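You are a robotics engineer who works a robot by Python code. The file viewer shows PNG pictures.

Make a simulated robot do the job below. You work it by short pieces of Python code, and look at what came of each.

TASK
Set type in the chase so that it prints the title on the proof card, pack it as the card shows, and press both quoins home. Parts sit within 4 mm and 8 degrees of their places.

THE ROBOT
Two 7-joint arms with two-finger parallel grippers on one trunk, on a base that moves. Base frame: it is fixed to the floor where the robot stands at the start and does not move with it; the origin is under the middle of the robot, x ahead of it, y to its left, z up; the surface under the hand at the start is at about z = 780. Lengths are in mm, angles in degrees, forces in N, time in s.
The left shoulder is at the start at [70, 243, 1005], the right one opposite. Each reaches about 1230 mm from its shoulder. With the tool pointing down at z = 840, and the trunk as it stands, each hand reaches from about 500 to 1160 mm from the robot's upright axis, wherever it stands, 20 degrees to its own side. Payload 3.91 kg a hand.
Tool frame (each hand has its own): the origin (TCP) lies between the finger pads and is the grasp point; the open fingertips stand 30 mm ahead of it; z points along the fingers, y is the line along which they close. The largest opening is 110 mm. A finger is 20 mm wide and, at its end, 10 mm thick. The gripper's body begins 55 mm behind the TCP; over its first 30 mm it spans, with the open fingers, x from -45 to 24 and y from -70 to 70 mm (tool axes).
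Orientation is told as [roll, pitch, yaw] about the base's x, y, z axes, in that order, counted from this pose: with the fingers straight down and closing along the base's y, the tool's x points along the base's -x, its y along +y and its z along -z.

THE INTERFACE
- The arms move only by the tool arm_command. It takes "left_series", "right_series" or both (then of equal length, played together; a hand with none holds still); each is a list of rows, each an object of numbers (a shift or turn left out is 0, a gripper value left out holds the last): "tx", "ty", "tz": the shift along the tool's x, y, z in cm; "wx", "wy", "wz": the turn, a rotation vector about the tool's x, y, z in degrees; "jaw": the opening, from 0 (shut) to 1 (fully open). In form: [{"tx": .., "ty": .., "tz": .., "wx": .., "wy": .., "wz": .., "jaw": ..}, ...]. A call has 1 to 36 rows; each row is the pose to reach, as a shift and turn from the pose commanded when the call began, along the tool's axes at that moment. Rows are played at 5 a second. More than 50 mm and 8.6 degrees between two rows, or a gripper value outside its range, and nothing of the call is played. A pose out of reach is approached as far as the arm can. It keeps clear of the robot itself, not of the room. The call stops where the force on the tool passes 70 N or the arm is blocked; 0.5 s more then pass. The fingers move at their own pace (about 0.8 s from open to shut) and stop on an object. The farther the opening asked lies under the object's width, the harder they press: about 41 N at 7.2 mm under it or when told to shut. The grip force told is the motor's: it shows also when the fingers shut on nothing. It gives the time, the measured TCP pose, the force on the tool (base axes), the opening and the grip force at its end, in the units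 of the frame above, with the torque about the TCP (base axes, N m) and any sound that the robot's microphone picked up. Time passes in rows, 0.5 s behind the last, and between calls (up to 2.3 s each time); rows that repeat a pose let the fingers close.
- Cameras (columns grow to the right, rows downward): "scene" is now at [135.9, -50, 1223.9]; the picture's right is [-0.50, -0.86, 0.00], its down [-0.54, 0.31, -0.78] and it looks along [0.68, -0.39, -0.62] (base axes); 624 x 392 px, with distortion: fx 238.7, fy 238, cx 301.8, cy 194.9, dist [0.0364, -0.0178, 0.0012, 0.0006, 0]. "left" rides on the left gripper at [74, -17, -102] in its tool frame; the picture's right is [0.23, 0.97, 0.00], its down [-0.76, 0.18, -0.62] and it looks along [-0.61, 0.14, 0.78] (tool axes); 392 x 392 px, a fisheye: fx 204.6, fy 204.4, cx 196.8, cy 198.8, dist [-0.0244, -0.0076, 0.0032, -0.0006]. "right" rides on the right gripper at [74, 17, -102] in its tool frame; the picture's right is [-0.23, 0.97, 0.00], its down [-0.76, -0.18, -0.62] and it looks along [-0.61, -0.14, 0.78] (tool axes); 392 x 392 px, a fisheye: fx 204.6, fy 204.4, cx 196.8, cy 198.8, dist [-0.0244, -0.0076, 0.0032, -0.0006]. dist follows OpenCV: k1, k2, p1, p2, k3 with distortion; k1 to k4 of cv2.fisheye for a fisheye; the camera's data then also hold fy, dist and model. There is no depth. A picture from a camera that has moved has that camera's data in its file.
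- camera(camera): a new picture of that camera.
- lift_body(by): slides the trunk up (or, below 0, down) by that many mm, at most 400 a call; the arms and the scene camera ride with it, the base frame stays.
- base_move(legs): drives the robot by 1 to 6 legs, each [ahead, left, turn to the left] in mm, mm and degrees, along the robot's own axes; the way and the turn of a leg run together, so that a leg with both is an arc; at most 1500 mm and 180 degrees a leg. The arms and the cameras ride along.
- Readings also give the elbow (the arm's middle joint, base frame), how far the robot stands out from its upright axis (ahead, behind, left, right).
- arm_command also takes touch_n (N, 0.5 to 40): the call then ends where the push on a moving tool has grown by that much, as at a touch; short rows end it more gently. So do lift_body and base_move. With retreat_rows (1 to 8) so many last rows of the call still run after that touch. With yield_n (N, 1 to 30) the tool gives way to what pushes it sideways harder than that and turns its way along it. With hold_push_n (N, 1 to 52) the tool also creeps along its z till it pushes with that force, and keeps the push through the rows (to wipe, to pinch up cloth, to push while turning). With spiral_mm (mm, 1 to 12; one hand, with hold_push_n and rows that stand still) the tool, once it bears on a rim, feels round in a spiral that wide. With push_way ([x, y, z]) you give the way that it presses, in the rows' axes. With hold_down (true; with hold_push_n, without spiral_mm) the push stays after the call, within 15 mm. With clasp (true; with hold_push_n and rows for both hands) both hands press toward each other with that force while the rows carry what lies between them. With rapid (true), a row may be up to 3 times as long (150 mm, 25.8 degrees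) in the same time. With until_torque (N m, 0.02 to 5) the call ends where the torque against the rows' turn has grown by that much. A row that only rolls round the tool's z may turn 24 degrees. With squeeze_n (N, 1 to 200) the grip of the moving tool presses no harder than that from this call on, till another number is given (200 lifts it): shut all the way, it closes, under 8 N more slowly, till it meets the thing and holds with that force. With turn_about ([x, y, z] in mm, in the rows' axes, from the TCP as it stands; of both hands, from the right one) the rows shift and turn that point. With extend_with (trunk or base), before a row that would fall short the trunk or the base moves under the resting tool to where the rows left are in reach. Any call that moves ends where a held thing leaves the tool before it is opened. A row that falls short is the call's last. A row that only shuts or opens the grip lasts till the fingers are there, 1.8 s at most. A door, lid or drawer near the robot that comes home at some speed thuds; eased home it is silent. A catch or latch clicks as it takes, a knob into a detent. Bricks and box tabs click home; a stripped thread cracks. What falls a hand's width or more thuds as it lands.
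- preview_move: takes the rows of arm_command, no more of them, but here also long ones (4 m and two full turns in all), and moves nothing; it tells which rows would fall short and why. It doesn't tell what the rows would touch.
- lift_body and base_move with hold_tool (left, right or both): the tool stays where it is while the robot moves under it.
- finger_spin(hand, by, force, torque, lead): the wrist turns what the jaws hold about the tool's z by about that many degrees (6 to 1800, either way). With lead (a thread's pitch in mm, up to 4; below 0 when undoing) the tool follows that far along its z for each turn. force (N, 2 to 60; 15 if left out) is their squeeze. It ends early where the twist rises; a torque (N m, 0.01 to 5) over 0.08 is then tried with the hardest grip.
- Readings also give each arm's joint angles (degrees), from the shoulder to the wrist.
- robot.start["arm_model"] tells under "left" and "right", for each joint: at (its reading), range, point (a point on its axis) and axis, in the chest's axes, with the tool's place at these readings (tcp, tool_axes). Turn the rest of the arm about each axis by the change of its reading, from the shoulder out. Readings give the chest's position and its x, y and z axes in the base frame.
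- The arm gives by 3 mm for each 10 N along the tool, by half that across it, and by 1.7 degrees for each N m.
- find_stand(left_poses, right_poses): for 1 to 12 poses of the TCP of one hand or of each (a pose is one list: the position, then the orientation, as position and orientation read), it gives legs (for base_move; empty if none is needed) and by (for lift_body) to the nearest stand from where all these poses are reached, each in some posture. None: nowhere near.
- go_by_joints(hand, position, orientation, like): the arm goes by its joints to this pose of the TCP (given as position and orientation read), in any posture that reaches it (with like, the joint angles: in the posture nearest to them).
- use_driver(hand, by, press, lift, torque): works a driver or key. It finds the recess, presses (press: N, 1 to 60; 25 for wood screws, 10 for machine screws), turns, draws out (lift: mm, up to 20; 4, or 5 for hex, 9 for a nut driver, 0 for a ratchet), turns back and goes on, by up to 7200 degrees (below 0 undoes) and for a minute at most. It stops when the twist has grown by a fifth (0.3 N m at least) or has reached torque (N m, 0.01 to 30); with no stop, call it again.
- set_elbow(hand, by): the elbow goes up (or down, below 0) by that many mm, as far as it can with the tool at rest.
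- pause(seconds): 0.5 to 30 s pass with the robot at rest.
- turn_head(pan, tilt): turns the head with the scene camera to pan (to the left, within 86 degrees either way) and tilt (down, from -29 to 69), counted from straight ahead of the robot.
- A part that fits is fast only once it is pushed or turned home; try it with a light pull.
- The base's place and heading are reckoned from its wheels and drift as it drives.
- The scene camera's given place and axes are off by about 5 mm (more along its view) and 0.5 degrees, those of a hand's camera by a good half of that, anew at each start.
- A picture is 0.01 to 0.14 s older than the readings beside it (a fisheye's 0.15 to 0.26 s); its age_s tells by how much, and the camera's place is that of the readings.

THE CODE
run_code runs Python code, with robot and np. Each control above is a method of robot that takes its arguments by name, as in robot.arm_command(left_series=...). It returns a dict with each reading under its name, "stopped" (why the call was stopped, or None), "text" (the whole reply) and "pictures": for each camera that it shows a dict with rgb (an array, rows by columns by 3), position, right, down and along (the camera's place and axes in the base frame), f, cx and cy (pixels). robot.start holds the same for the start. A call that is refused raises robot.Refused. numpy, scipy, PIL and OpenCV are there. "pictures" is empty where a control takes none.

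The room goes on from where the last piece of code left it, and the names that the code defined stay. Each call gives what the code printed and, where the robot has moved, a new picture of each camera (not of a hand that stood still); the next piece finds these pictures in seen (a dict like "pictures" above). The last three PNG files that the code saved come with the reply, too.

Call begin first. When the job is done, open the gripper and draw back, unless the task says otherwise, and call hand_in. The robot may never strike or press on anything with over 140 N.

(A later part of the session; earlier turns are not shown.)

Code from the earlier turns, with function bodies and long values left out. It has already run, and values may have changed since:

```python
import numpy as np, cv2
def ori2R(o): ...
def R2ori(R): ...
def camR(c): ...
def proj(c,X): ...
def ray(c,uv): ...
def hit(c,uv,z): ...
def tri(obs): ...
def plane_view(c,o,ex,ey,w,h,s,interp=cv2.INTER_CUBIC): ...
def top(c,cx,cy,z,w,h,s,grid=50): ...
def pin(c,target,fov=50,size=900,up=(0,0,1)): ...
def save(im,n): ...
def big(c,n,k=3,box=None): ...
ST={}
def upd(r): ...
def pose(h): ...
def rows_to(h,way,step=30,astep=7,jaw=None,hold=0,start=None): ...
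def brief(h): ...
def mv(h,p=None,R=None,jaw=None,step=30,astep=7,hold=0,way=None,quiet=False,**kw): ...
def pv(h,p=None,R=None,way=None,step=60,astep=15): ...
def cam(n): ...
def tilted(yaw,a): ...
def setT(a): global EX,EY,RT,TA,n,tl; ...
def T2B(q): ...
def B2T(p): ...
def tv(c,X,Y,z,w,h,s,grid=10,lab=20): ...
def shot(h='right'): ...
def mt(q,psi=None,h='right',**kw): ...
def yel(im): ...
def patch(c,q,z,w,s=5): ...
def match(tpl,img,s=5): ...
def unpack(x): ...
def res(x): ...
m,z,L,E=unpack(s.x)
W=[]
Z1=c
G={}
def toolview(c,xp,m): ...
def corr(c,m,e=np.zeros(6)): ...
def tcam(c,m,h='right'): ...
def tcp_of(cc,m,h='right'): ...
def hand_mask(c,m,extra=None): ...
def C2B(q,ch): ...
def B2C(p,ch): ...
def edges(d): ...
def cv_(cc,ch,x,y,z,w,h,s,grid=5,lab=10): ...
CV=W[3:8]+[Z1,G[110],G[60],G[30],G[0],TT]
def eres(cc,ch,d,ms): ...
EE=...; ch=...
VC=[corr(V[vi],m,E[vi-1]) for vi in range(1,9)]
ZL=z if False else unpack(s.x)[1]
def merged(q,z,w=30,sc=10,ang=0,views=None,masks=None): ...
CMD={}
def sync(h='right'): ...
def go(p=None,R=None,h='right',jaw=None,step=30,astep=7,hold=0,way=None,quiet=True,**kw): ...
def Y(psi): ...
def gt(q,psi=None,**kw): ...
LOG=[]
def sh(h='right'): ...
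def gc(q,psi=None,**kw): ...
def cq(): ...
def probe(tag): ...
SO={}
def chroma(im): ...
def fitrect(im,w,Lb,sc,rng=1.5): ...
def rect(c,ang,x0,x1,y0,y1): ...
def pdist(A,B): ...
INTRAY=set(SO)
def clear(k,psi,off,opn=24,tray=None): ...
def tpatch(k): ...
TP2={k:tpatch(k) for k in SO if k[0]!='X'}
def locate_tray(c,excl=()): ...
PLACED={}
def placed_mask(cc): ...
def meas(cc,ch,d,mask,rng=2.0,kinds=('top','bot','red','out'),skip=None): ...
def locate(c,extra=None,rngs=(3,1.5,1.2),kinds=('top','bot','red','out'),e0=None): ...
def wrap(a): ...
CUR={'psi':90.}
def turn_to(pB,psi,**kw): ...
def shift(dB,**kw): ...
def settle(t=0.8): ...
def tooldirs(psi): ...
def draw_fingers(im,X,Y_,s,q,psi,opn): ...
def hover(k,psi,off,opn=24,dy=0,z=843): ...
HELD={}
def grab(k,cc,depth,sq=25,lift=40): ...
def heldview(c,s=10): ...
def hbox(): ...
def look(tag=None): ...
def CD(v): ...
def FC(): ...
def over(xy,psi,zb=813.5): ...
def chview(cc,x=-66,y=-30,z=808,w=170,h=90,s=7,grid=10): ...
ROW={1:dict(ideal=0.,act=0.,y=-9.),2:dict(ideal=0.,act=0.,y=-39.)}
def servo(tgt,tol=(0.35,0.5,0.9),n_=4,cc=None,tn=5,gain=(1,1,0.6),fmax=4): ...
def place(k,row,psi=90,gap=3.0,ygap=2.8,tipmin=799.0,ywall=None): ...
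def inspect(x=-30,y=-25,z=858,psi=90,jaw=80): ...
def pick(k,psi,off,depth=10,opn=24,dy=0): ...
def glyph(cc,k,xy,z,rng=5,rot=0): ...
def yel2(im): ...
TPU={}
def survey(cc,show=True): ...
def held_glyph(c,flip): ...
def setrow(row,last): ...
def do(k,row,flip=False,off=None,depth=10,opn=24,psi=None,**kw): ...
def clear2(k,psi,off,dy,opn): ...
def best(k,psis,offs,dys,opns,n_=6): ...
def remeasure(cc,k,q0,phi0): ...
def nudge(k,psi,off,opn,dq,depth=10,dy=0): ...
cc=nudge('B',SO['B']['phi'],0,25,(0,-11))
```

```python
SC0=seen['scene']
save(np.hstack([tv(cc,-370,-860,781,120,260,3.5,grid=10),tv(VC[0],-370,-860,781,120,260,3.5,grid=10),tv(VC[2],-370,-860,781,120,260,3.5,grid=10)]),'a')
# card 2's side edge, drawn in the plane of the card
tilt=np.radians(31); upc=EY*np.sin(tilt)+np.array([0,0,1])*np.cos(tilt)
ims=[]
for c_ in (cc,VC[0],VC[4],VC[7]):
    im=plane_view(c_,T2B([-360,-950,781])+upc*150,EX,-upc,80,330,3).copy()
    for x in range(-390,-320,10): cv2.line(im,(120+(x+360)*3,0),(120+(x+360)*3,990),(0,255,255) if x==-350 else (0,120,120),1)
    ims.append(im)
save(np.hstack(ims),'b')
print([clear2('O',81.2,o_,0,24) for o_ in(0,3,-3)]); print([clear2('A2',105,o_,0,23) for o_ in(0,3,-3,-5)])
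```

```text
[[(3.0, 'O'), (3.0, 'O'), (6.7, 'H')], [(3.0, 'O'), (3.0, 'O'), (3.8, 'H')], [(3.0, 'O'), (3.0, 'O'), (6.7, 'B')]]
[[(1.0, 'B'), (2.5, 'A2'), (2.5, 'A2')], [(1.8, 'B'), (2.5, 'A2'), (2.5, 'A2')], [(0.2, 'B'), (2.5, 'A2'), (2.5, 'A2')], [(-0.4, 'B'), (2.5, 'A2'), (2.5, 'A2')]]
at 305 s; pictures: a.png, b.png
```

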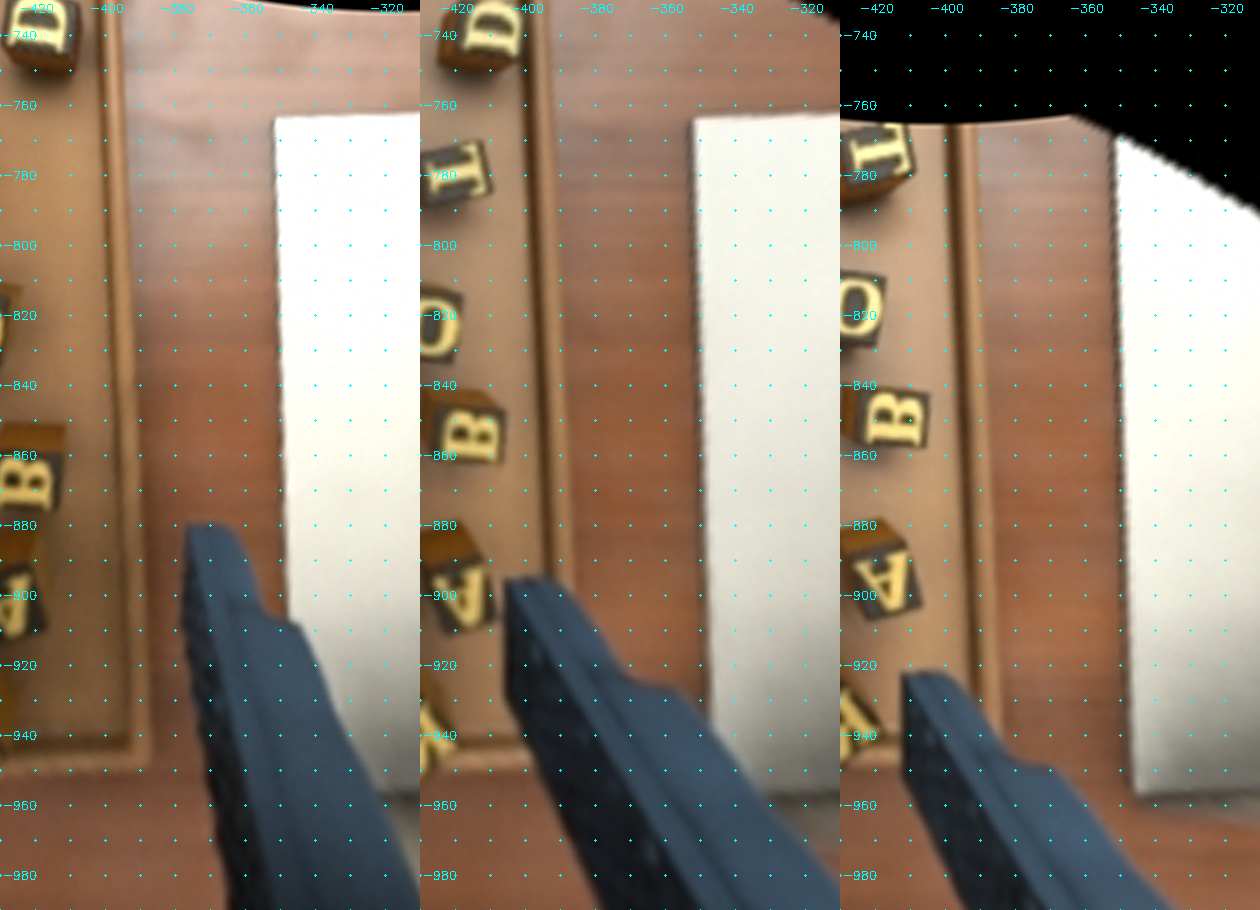

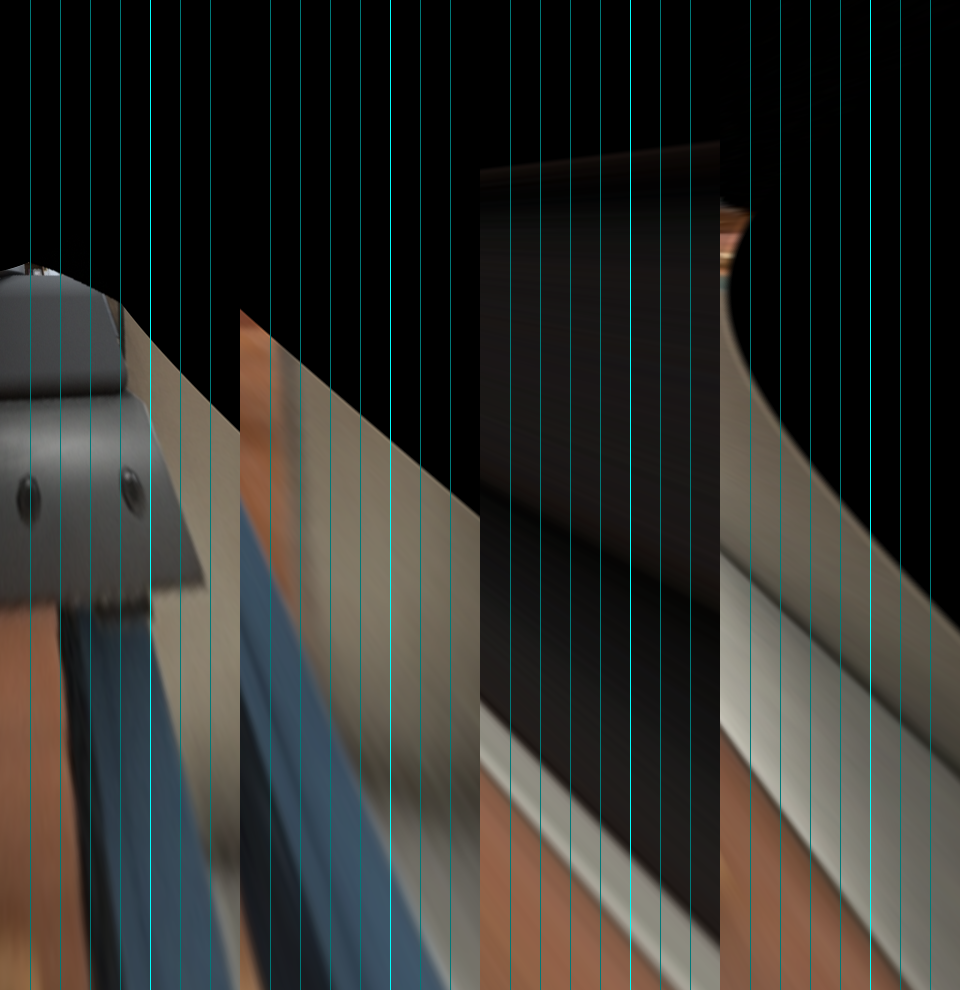

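```python
_turn_to=turn_to if '_turn_to' not in globals() else _turn_to
def near_card(pB):
    q=B2T(pB); return q[0]>-462 and q[1]<-735
def turn_to(pB,psi,**kw):
    p0=CMD['right'][0]; jaw={'jaw':kw['jaw']} if 'jaw' in kw else {}
    if abs(psi-CUR['psi'])>8:
        if near_card(p0):
            q=B2T(p0); go(T2B([-475,q[1]+15,q[2]]),step=25,**jaw)
        if near_card(pB):
            q=B2T(pB); _turn_to(T2B([-475,q[1]+15,q[2]]),psi,**kw); kw['step']=20
    return _turn_to(pB,psi,**kw)
src=open('h11b.py').read().replace("        if all(abs(err)<tol): break","        if err[0]<0 and back is False: err[0]=0\n        if all(abs(err)<tol): break").replace("fmax=4):","back=False):")
open('h11c.py','w').write(src); exec(src)
SO['O']['phi']=81.2
TPU['O']=np.ascontiguousarray(TPU['O'][::-1,::-1])
cc=do('O',1,off=2.6)
```

```text
O clearance (np.float64(4.2), 'H')
O hover err [ 0.51 -0.13 -0.42] psi 81.1 n 9 0.05 e [-0.95  0.1   0.54] w 24.2
grab O x -3.04 y -0.17 top 20.22 n 9 w 17.1 gf 24.1 F [-0.6, 0.6, 0.5]
  lifted w 17.1 gf 23.4 F [0.5, 0.5, 0.0]
held glyph dx 0.24 y -0.16 score 0.71
  over [-85.71 -12.12 811.87] psi 90.1 e [0.84 0.3  0.47]
  down tcp [-87.25 -12.86 833.64] piece [-84.45 -12.85 789.42] psi 90.0 n 68 med 0.07 sd [0.31 0.13 0.56] e [ 0.2  -0.6  -2.12] F [ 0.54  0.67 -0.7 ]
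  set [-80.29  -9.46 788.23] goal -80.2 oh 0.0 F [-0.08 -0.44  0.1 ] w 17.1
C(-21.5,-10.3) A1(-35.5,-9.6) N(-50.4,-9.6) T(-66.4,-9.8) O(-80.9,-9.7)
at 334 s; pictures: scene, right, h.png, a.png
```

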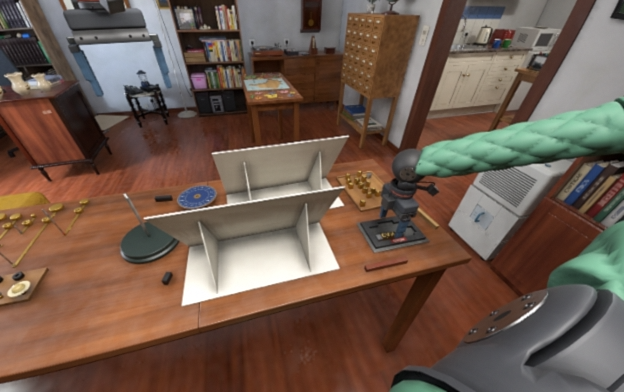

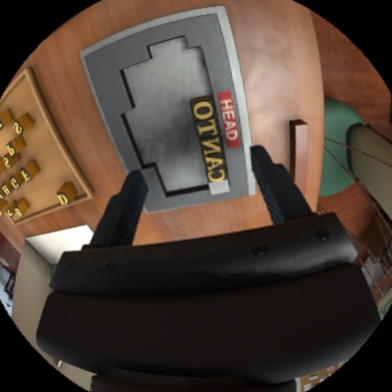

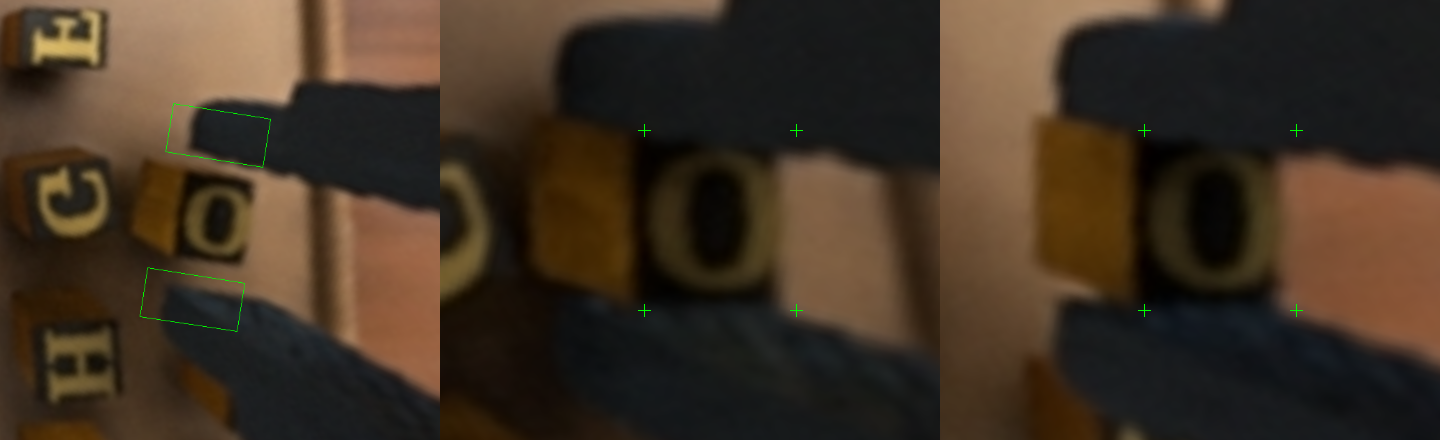

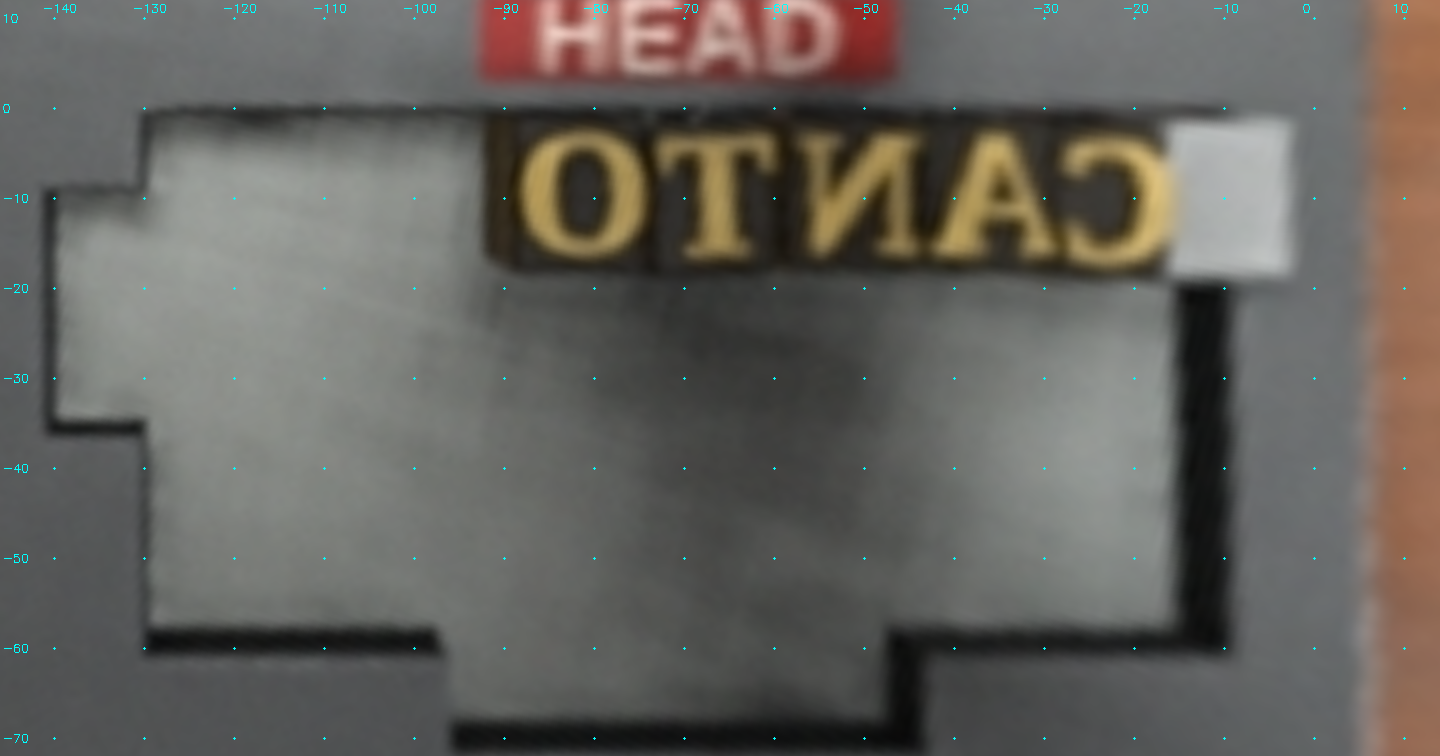

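```python
print([clear2('S1',21.9,o_,0,24) for o_ in(-5,-4,0)])
cc=do('S1',1,flip=True)
```

```text
[[(3.0, 'S1'), (3.0, 'S1'), (3.2, 'U')], [(3.0, 'S1'), (3.0, 'S1'), (4.1, 'U')], [(3.0, 'S1'), (3.0, 'S1'), (7.9, 'U')]]
S1 clearance (np.float64(3.0), 'U')
S1 hover err [-0.09  0.06  0.56] psi 21.9 n 1 0.02 e [-2.49  0.07 -0.74] w 23.6
hover unsure
at 339 s; pictures: scene, right, h.png
```

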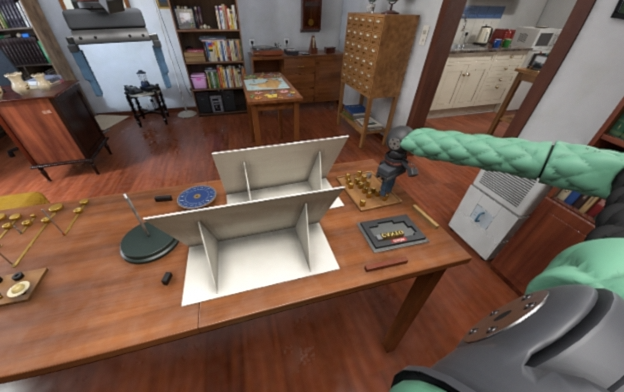

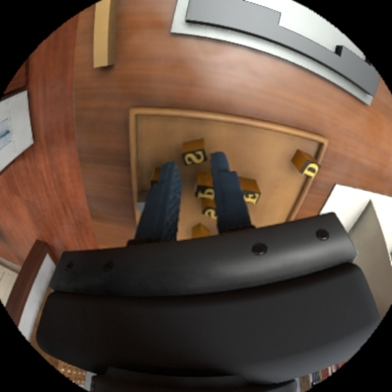

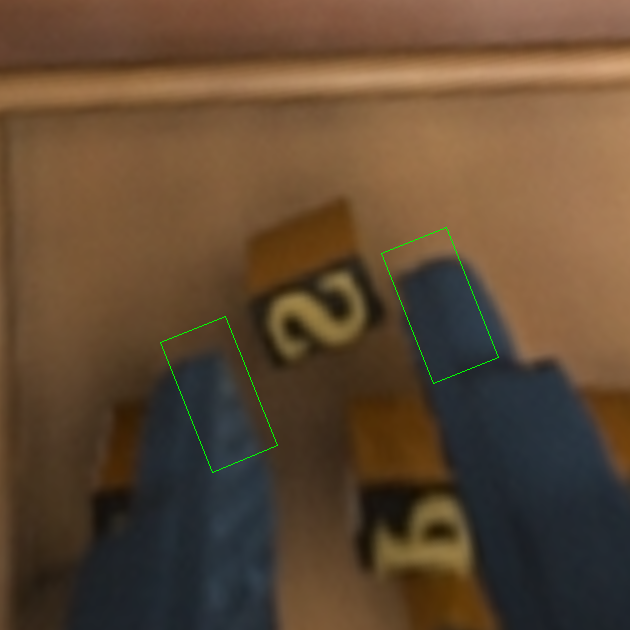

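```python
def finish(k,row,flip,g,**kw):
    if k[0]!='X': held_glyph(g[1],flip)
    cc=place(k,row,psi=-90 if flip else 90,**kw)
    if cc is None: return
    cc=inspect(-110,-25,855,-90) if flip else inspect(-45,-25,858,90)
    survey(cc); setrow(row,k); save(chview(cc,-66,-30,810,160,84,9,10),'a'); return cc
cc=locate_tray(sh()); cc['tq']=SO['S1']['q']-5.0*tooldirs(21.9)[0]
g=grab('S1',cc,10); save(np.hstack([heldview(g[0]),heldview(g[1])]),'h')
assert 16<ST['right_grip_width']<18.5
cc=finish('S1',1,True,g)
```

```text
grab S1 x 6.38 y -0.29 top 19.19 n 1 w 17.1 gf 23.4 F [-1.5, -0.2, 0.3]
  lifted w 17.1 gf 23.6 F [0.2, 0.4, -0.9]
held glyph dx -0.01 y -0.02 score 0.94
  over [-95.46 -12.85 812.95] psi -90.0 e [ 0.15  1.58 -0.47]
  down tcp [-102.53  -13.49  834.22] piece [-96.16 -13.49 791.03] psi -90.0 n 198 med 0.09 sd [0.12 0.12 0.13] e [ 0.13  0.75 -1.99] F [-0.12  0.8   0.  ]
  set [-93.35  -9.34 787.65] goal -93.4 oh 0.0 F [-2.54 -0.94 -1.1 ] w 17.1
C(-21.7,-10.3) A1(-35.7,-9.6) N(-50.5,-9.3) T(-65.3,-9.5) O(-79.4,-9.3) S1(-92.7,-9.0)
at 362 s; pictures: scene, right, h.png, a.png
```

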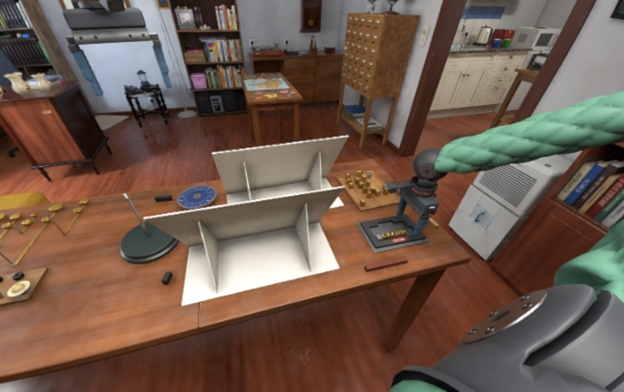

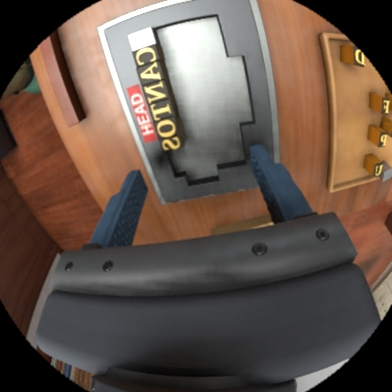

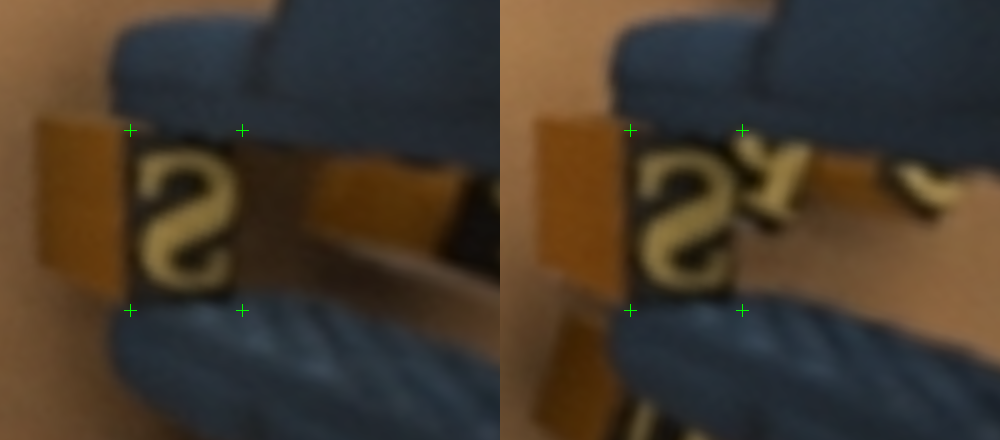

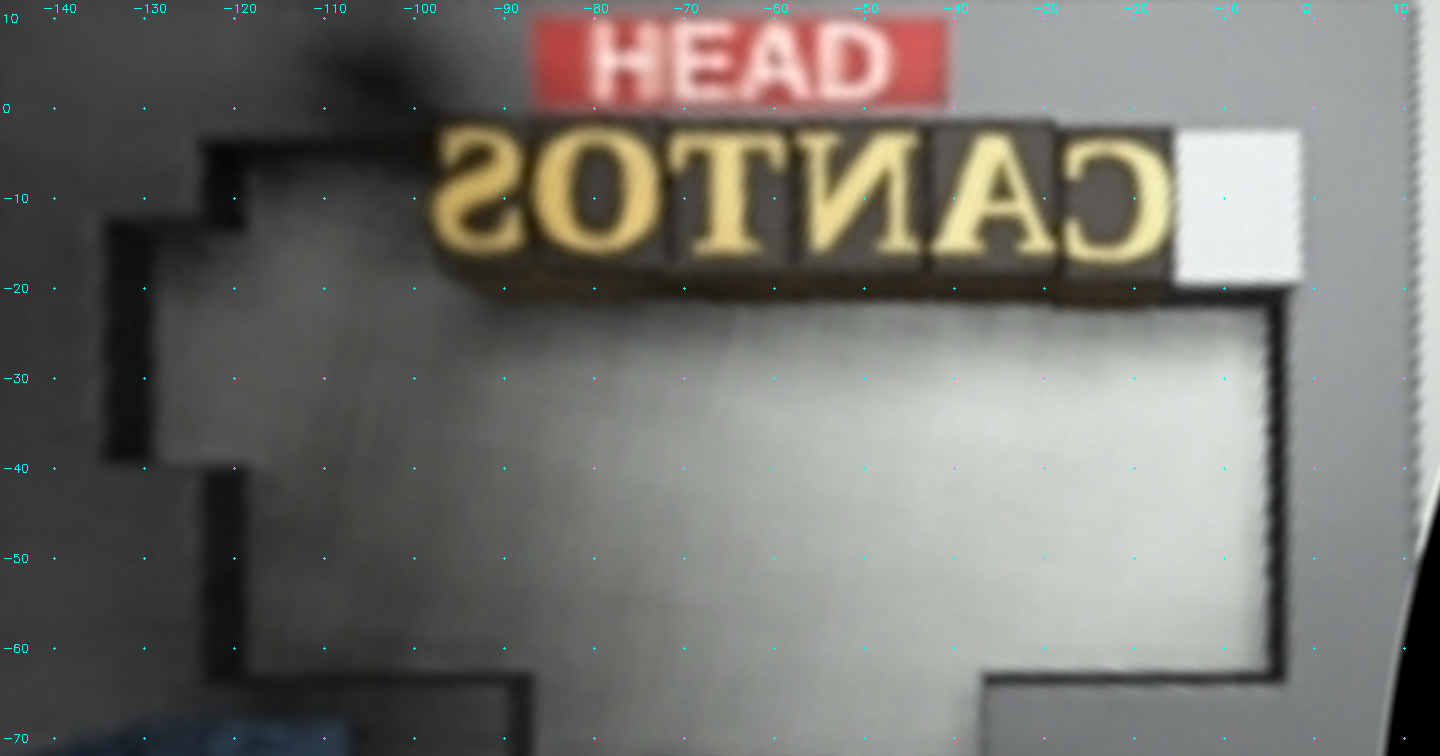

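```python
ROW[1]['ideal']=-98.4
SO['X3']['phi']=24.2-180
cc=do('X3',1,flip=True,depth=8,tipmin=798.8)
```

```text
X3 clearance (np.float64(5.6), 'R1')
X3 hover err [-0.11  0.23 -1.66] psi 24.2 n 9 0.04 e [ 0.28 -1.57 -1.29] w 24.0
grab X3 x 2.92 y -0.66 top 20.00 n 7 w 17.2 gf 24.1 F [-0.3, -0.3, 1.1]
  lifted w 17.2 gf 24.4 F [-0.1, -0.4, -1.2]
  over [-109.25  -12.98  813.38] psi -89.8 e [-0.78  0.07  0.13]
  down tcp [-111.3   -12.62  831.9 ] piece [-108.38  -12.6   791.9 ] psi -89.7 n 185 med 0.10 sd [0.12 0.13 0.15] e [ 0.06  0.41 -1.31] F [-0.47  0.18  0.8 ]
  set [-105.88   -9.32  788.85] goal -106.05 oh 0.0 F [-4.64 -0.5  -0.6 ] w 17.2
C(-21.7,-10.3) A1(-35.7,-9.5) N(-50.5,-9.4) T(-65.2,-9.5) O(-79.4,-9.3) S1(-92.5,-9.1)
at 392 s; pictures: scene, h.png, a.png
```

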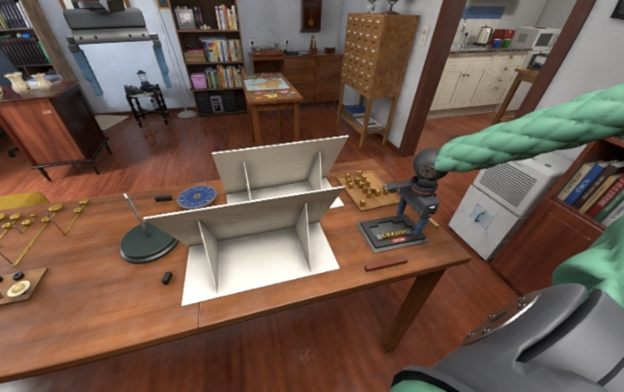

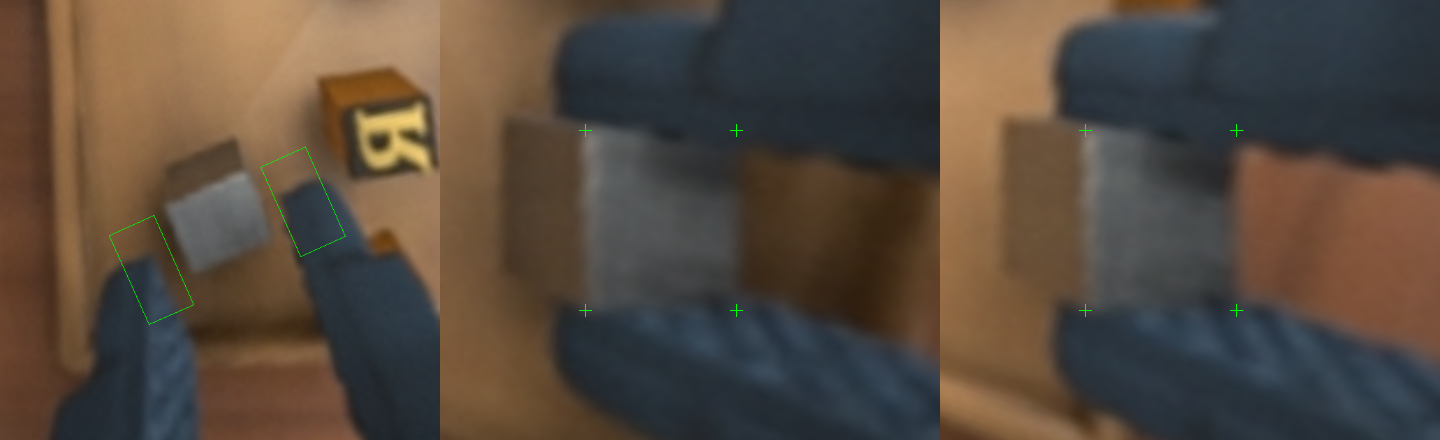

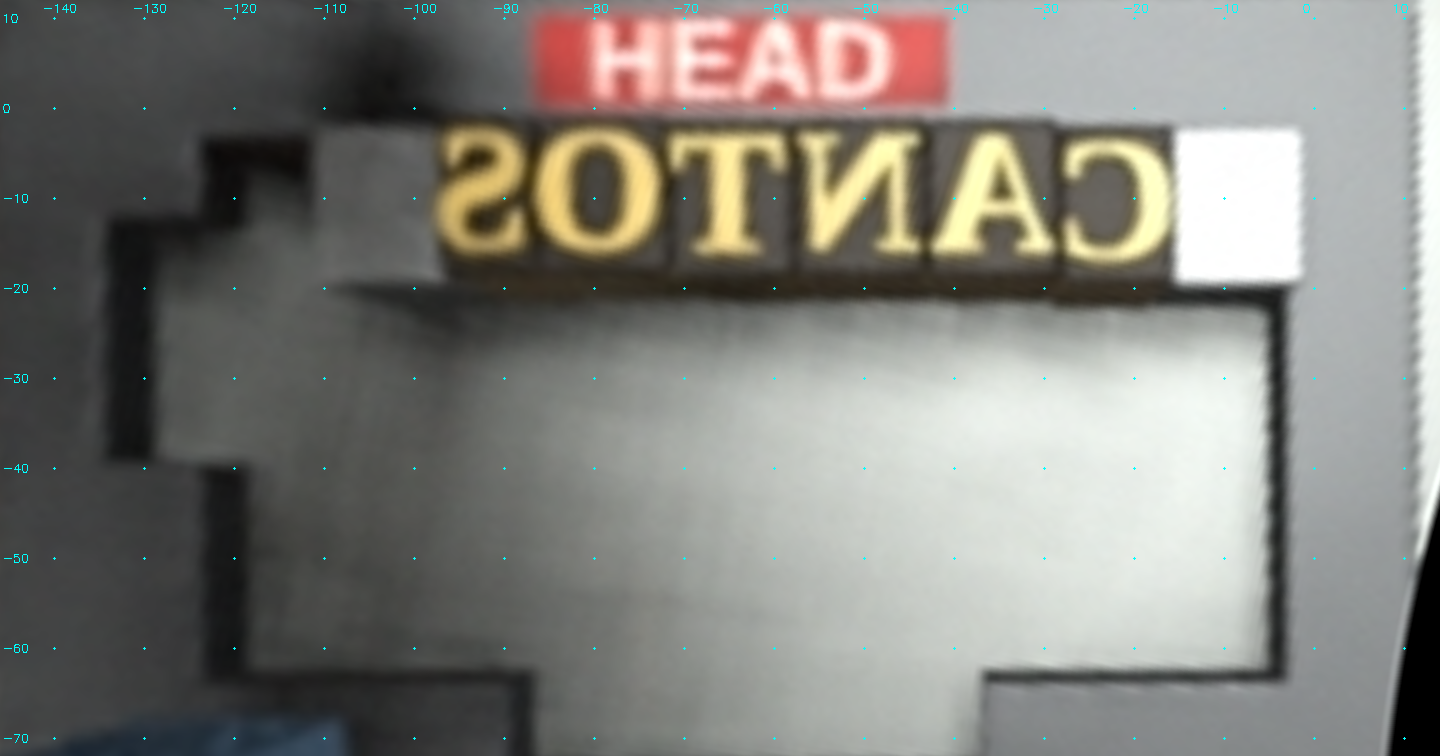

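```python
def toolplane(c,zt,x=0,y=0,w=150,h=50,s=9,grid=5):
    """plane z=zt of the tool frame; right = -x, up = +y"""
    t=tcam(c,m); im=plane_view(t,[x,y,zt],[-1,0,0],[0,-1,0],w,h,s).copy(); H,W_=im.shape[:2]
    for a in np.arange(np.ceil((x-w/2)/grid)*grid,x+w/2,grid):
        u=int(round(W_/2-(a-x)*s))
        if a%10==0: cv2.putText(im,str(int(a)),(u-10,12),0,0.4,(0,255,255),1)
        for b in np.arange(np.ceil((y-h/2)/grid)*grid,y+h/2,grid): cv2.circle(im,(u,int(round(H/2-(b-y)*s))),2 if (a==0 or b==0) else 1,(0,255,255),-1)
    for b in np.arange(np.ceil((y-h/2)/10)*10,y+h/2,10): cv2.putText(im,str(int(b)),(2,int(round(H/2-(b-y)*s))+4),0,0.4,(0,255,255),1)
    return im
def zvis(c): return tcp_of(corr(c,m),m)[0][2]
shift([0,0,12]); turn_to(T2B([-601.5,-632.5,865]),4.9,jaw=40,astep=8)
shift([0,0,-27],step=8,hold=3); c=sh(); print(zvis(c),c['tp'])
save(toolplane(c,zvis(c)-796),'a')
```

```text
838.9985354100208 [ 459.6 -742.6  838.8]
at 397 s; pictures: scene, right, a.png
```

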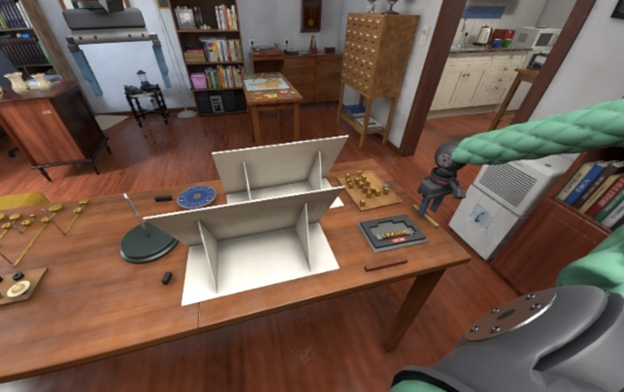

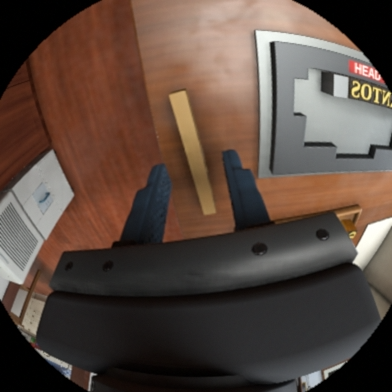

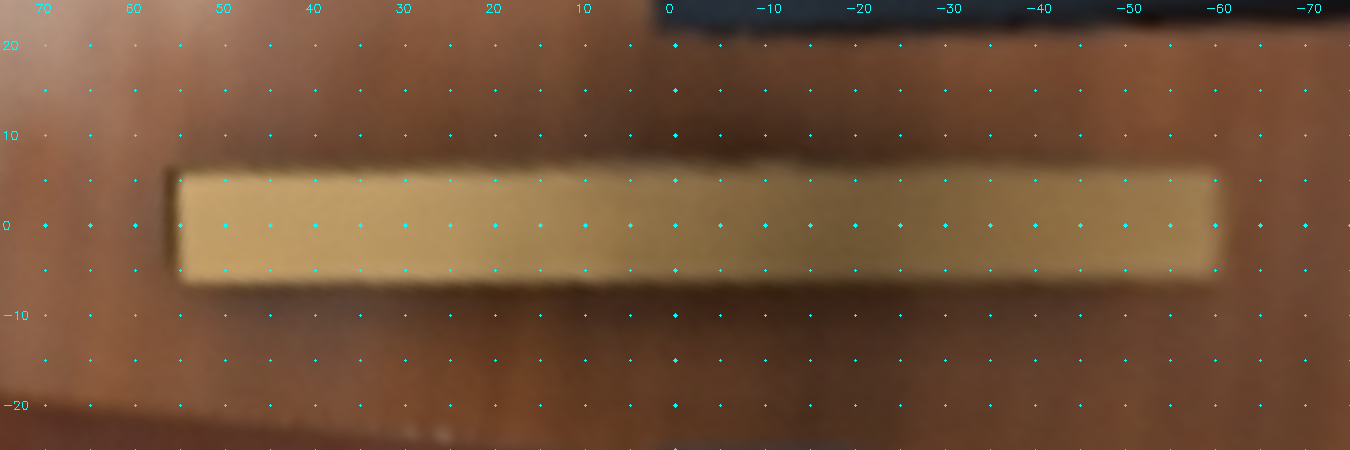

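```python
Rc_=CMD['right'][1]
r=shift(Rc_@np.array([-2,0,0])+[0,0,819-zvis(c)],step=4,hold=2,touch_n=4)
go(jaw=0,hold=6,squeeze_n=25,quiet=False); c2=sh(); zg=(zvis(c2)+c2['tp'][2])/2; print(zg)
shift([0,0,14],step=4); shift([0,0,36],step=12,hold=1,quiet=False); c3=sh()
save(np.vstack([toolplane(c2,zg-798),toolplane(c3,zg-798)]),'a')
```

```text
t=402.0 right p=[462.8, -742.3, 817.6] o=[0.0, 0.5, -9.6] F=[-0.9, -0.1, 0.6] M=[0.0, 0.03, -0.02] w=10.8 gf=24.1 el=[54.2, -763.2, 1310.0] j=[15.6, 109.2, -49.5, 112.0, 96.9, -53.3, 18.6] stop=None
   >> right joints allow a turn about the tool's z of: [200.0, -190.0]
817.5636226841814
t=404.1 right p=[462.6, -743.0, 867.2] o=[-0.1, 0.5, -9.6] F=[0.7, 0.0, 0.6] M=[0.03, -0.03, -0.02] w=10.8 gf=23.5 el=[35.4, -749.9, 1342.8] j=[17.9, 112.7, -48.5, 113.3, 100.7, -55.8, 16.7] stop=None
   >> right joints allow a turn about the tool's z of: [200.0, -190.0]
at 404 s; pictures: scene, right, a.png
```

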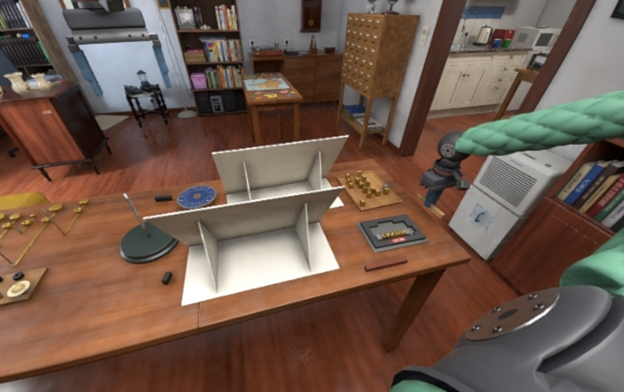

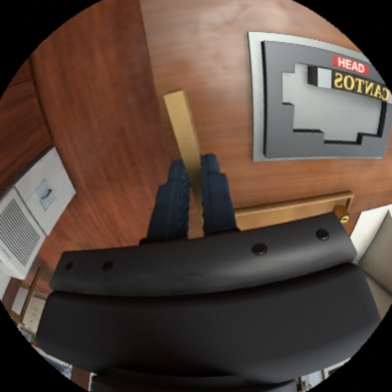

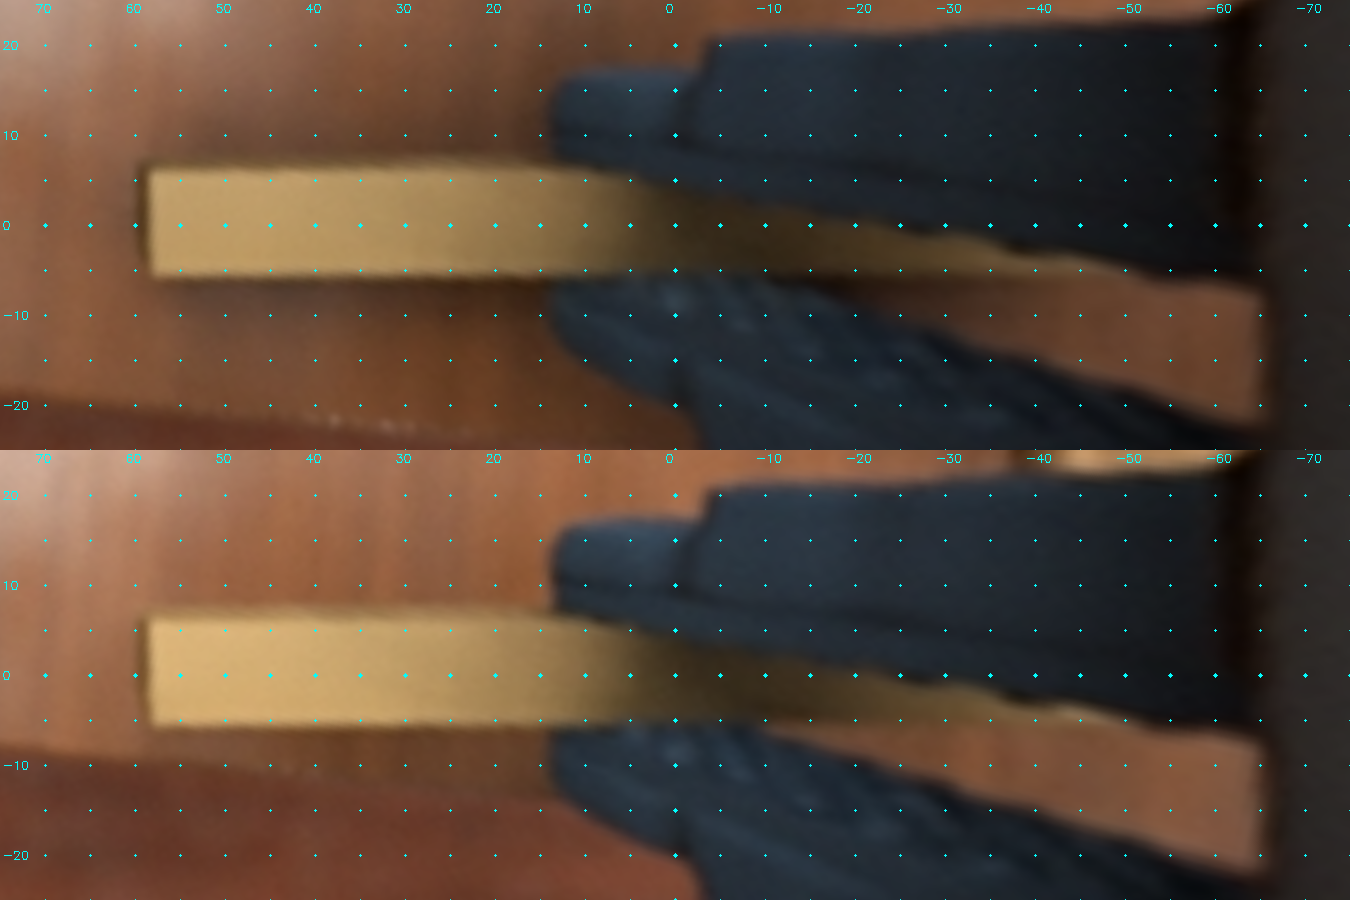

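```python
HELD.update(k='reglet',x=1.5,top=19.6,H=18,w=113.4,L=12)
xy=np.array([-56.7-4,-41.5]); cc=over(xy,-90)
r=shift(CD(np.r_[xy,791]-cc['pc']),step=3,hold=2,touch_n=3.5); cc=look('down')
assert not r['stopped']
cc=servo([-57.1,-41,788],tol=(0.4,1.5,0.9),cc=cc); print(cc['pc'],FC())
r=shift([0,0,-5],step=0.5,hold=1,touch_n=2.5); cc=look('floor')
go(jaw=17,hold=4); HELD.clear(); PLACED['reglet']=(cc['pc'][0],cc['pc'][1],113.4,12,804)
shift([0,0,30],step=5,hold=1)
I1=inspect(-100,-35,855,-90); I2=inspect(-60,-30,855,0)
save(np.vstack([chview(I,-66,-35,804,150,56,9,5) for I in (I1,I2)]),'a')
```

```text
over [-60.44 -41.87 815.46] psi -90.0 e [-0.42 -0.56 -0.9 ]
  down tcp [-62.85 -41.4  827.08] piece [-61.35 -41.39 789.48] psi -89.8 n 72 med 0.11 sd [0.13 0.2  0.16] e [-0.36  1.29 -1.86] F [ 0.01 -0.41 -0.7 ]
[-56.48 -42.39 788.43] [-0.89  0.58  0.2 ]
t=416.1 right p=[474.9, -577.0, 825.1] o=[-0.3, -0.1, -105.7] F=[-1.1, -1.4, -0.4] M=[-0.05, 0.0, 0.01] w=10.8 gf=24.0 el=[87.2, -770.9, 1278.5] j=[6.0, 105.0, -33.9, 126.5, 85.5, -59.2, 138.3] stop=stopped in row 7 (right hand): the force on the tool changed by as much as was asked; the commanded pose now lies on the row's line, as far along as the tool got
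   >> right joints allow a turn about the tool's z of: [30.0, -310.0] | stopped in row 7 (right hand): the force on the tool changed by as much as was asked; the commanded pose now lies on the row's line, as far along as the tool got
  floor tcp [-57.96 -41.88 823.08] piece [-56.46 -41.88 785.48] psi -89.9 n 53 med 0.11 sd [0.12 0.14 0.21] e [ 0.4   0.34 -0.1 ] F [-1.65  0.67 -0.4 ]
at 424 s; pictures: scene, right, a.png
```

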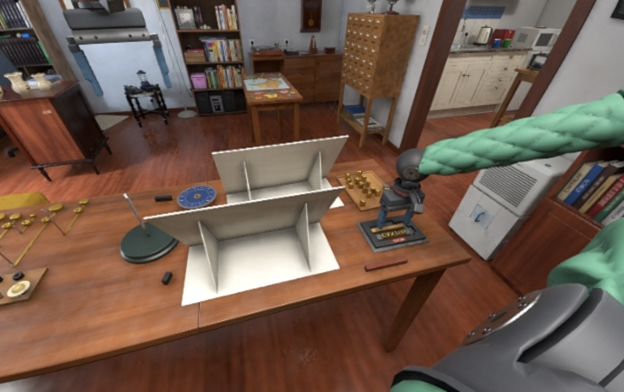

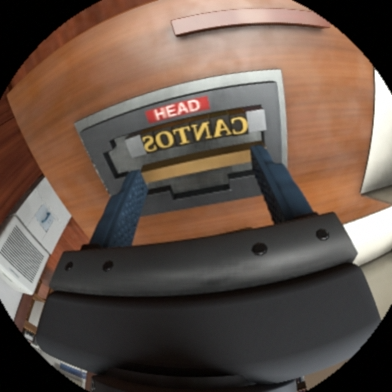

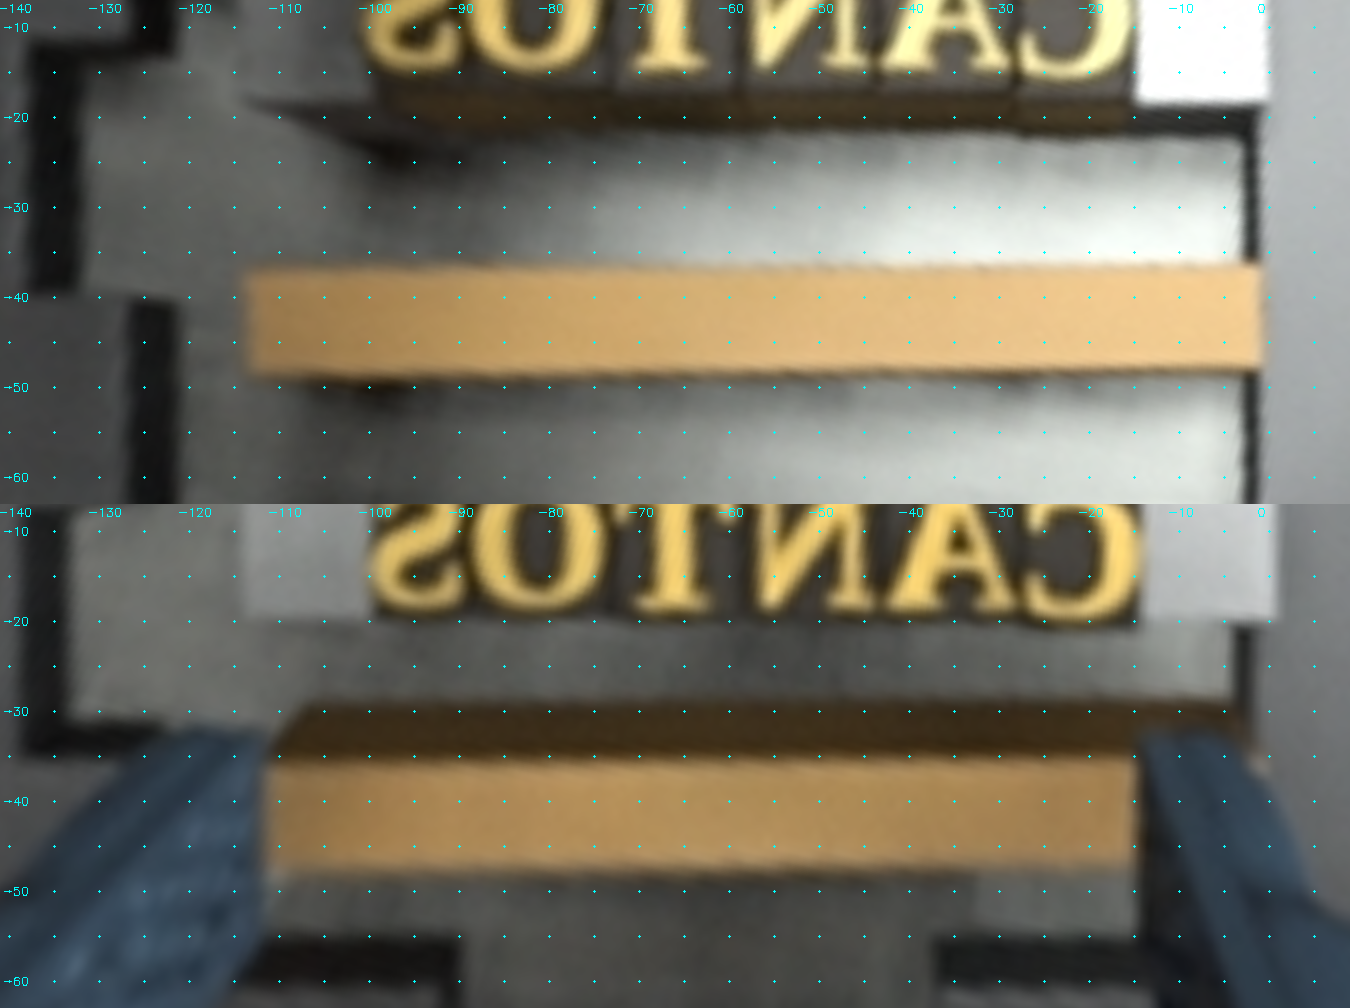

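```python
PLACED['reglet']=(-57.3,-42.3,114,12,802.5)
def tcp_servo(tq,tol=0.7,n_=3,z=True,**kw):
    cc=look()
    for it in range(n_):
        err=np.asarray(tq,float)-cc['q']
        if not z: err[2]=0
        if np.all(abs(err)<[tol,tol,1.2]): break
        r=shift(CD(err),step=kw.get('step',4),hold=2,**({'touch_n':kw['tn']} if 'tn' in kw else {})); cc=look()
        if r['stopped']: print('BLOCKED',cc['q']); return None
    return cc
turn_to(C2B([-58,-62.5,858],ch),-90+ch[2],jaw=0,astep=8,squeeze_n=10)
cc=tcp_servo([-58,-62.5,840],step=6); print(cc['q'],ST['right_grip_width'])
cc=tcp_servo([-58,-62.5,822],step=3,tn=3,n_=1); print(cc['q'])
r=shift(CD([0,17,0]),step=1.5,hold=1,touch_n=5); cc=look('pushed')
PLACED['reglet']=(-57.3,-26,114,16,802.5)
r=shift(CD([0,-40-cc['q'][1]+1.2,0]),step=0.5,hold=2,touch_n=4); cc=look('pushed')
```

```text
Traceback (most recent call last):
  File "code50", line 13, in <module>
    cc=tcp_servo([-58,-62.5,840],step=6); print(cc['q'],ST['right_grip_width'])
  File "code50", line 9, in tcp_servo
    r=shift(CD(err),step=kw.get('step',4),hold=2,**({'touch_n':kw['tn']} if 'tn' in kw else {})); cc=look()
                                                                                                     ~~~~^^
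AssertionError: chase not found where expected
at 429 s; pictures: scene, right
```

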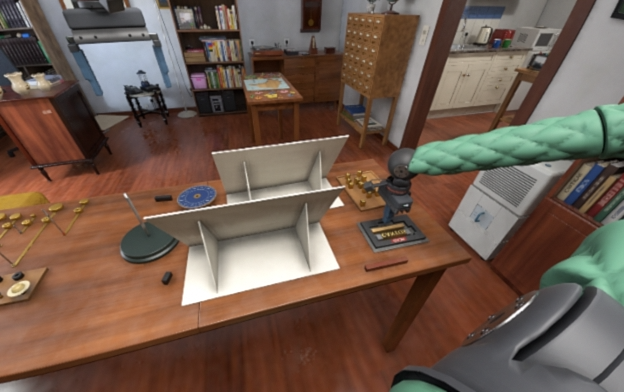

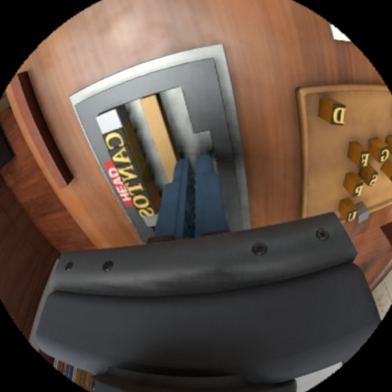

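```python
c=LOG[-1]; cc=locate(c); print(cc['n'],cc['med'],cc['e'],c['w'])
def showms(cc):
    im=cv2.resize(cc['rgb'],None,fx=3,fy=3,interpolation=cv2.INTER_CUBIC)
    for u,v in cc['ms'][1]: cv2.circle(im,(int(u*3+1),int(v*3+1)),2,(0,255,0),-1)
    return im[:800]
save(showms(cc),'a')
refs=[locate(x) for x in (Z1,W[7],G[110])] if False else [corr(c_,m,e_) for c_,e_ in zip(CV,EE)]
save(np.vstack([cv_(refs[i],ch,-70,-37,786,220,150,4.5,grid=10) for i in (5,4)]),'b')
```

```text
22 0.1171467522390024 [ 0.84  0.12 -0.55  0.   -0.02 -0.04] 0.1
at 429 s; pictures: a.png, b.png
```

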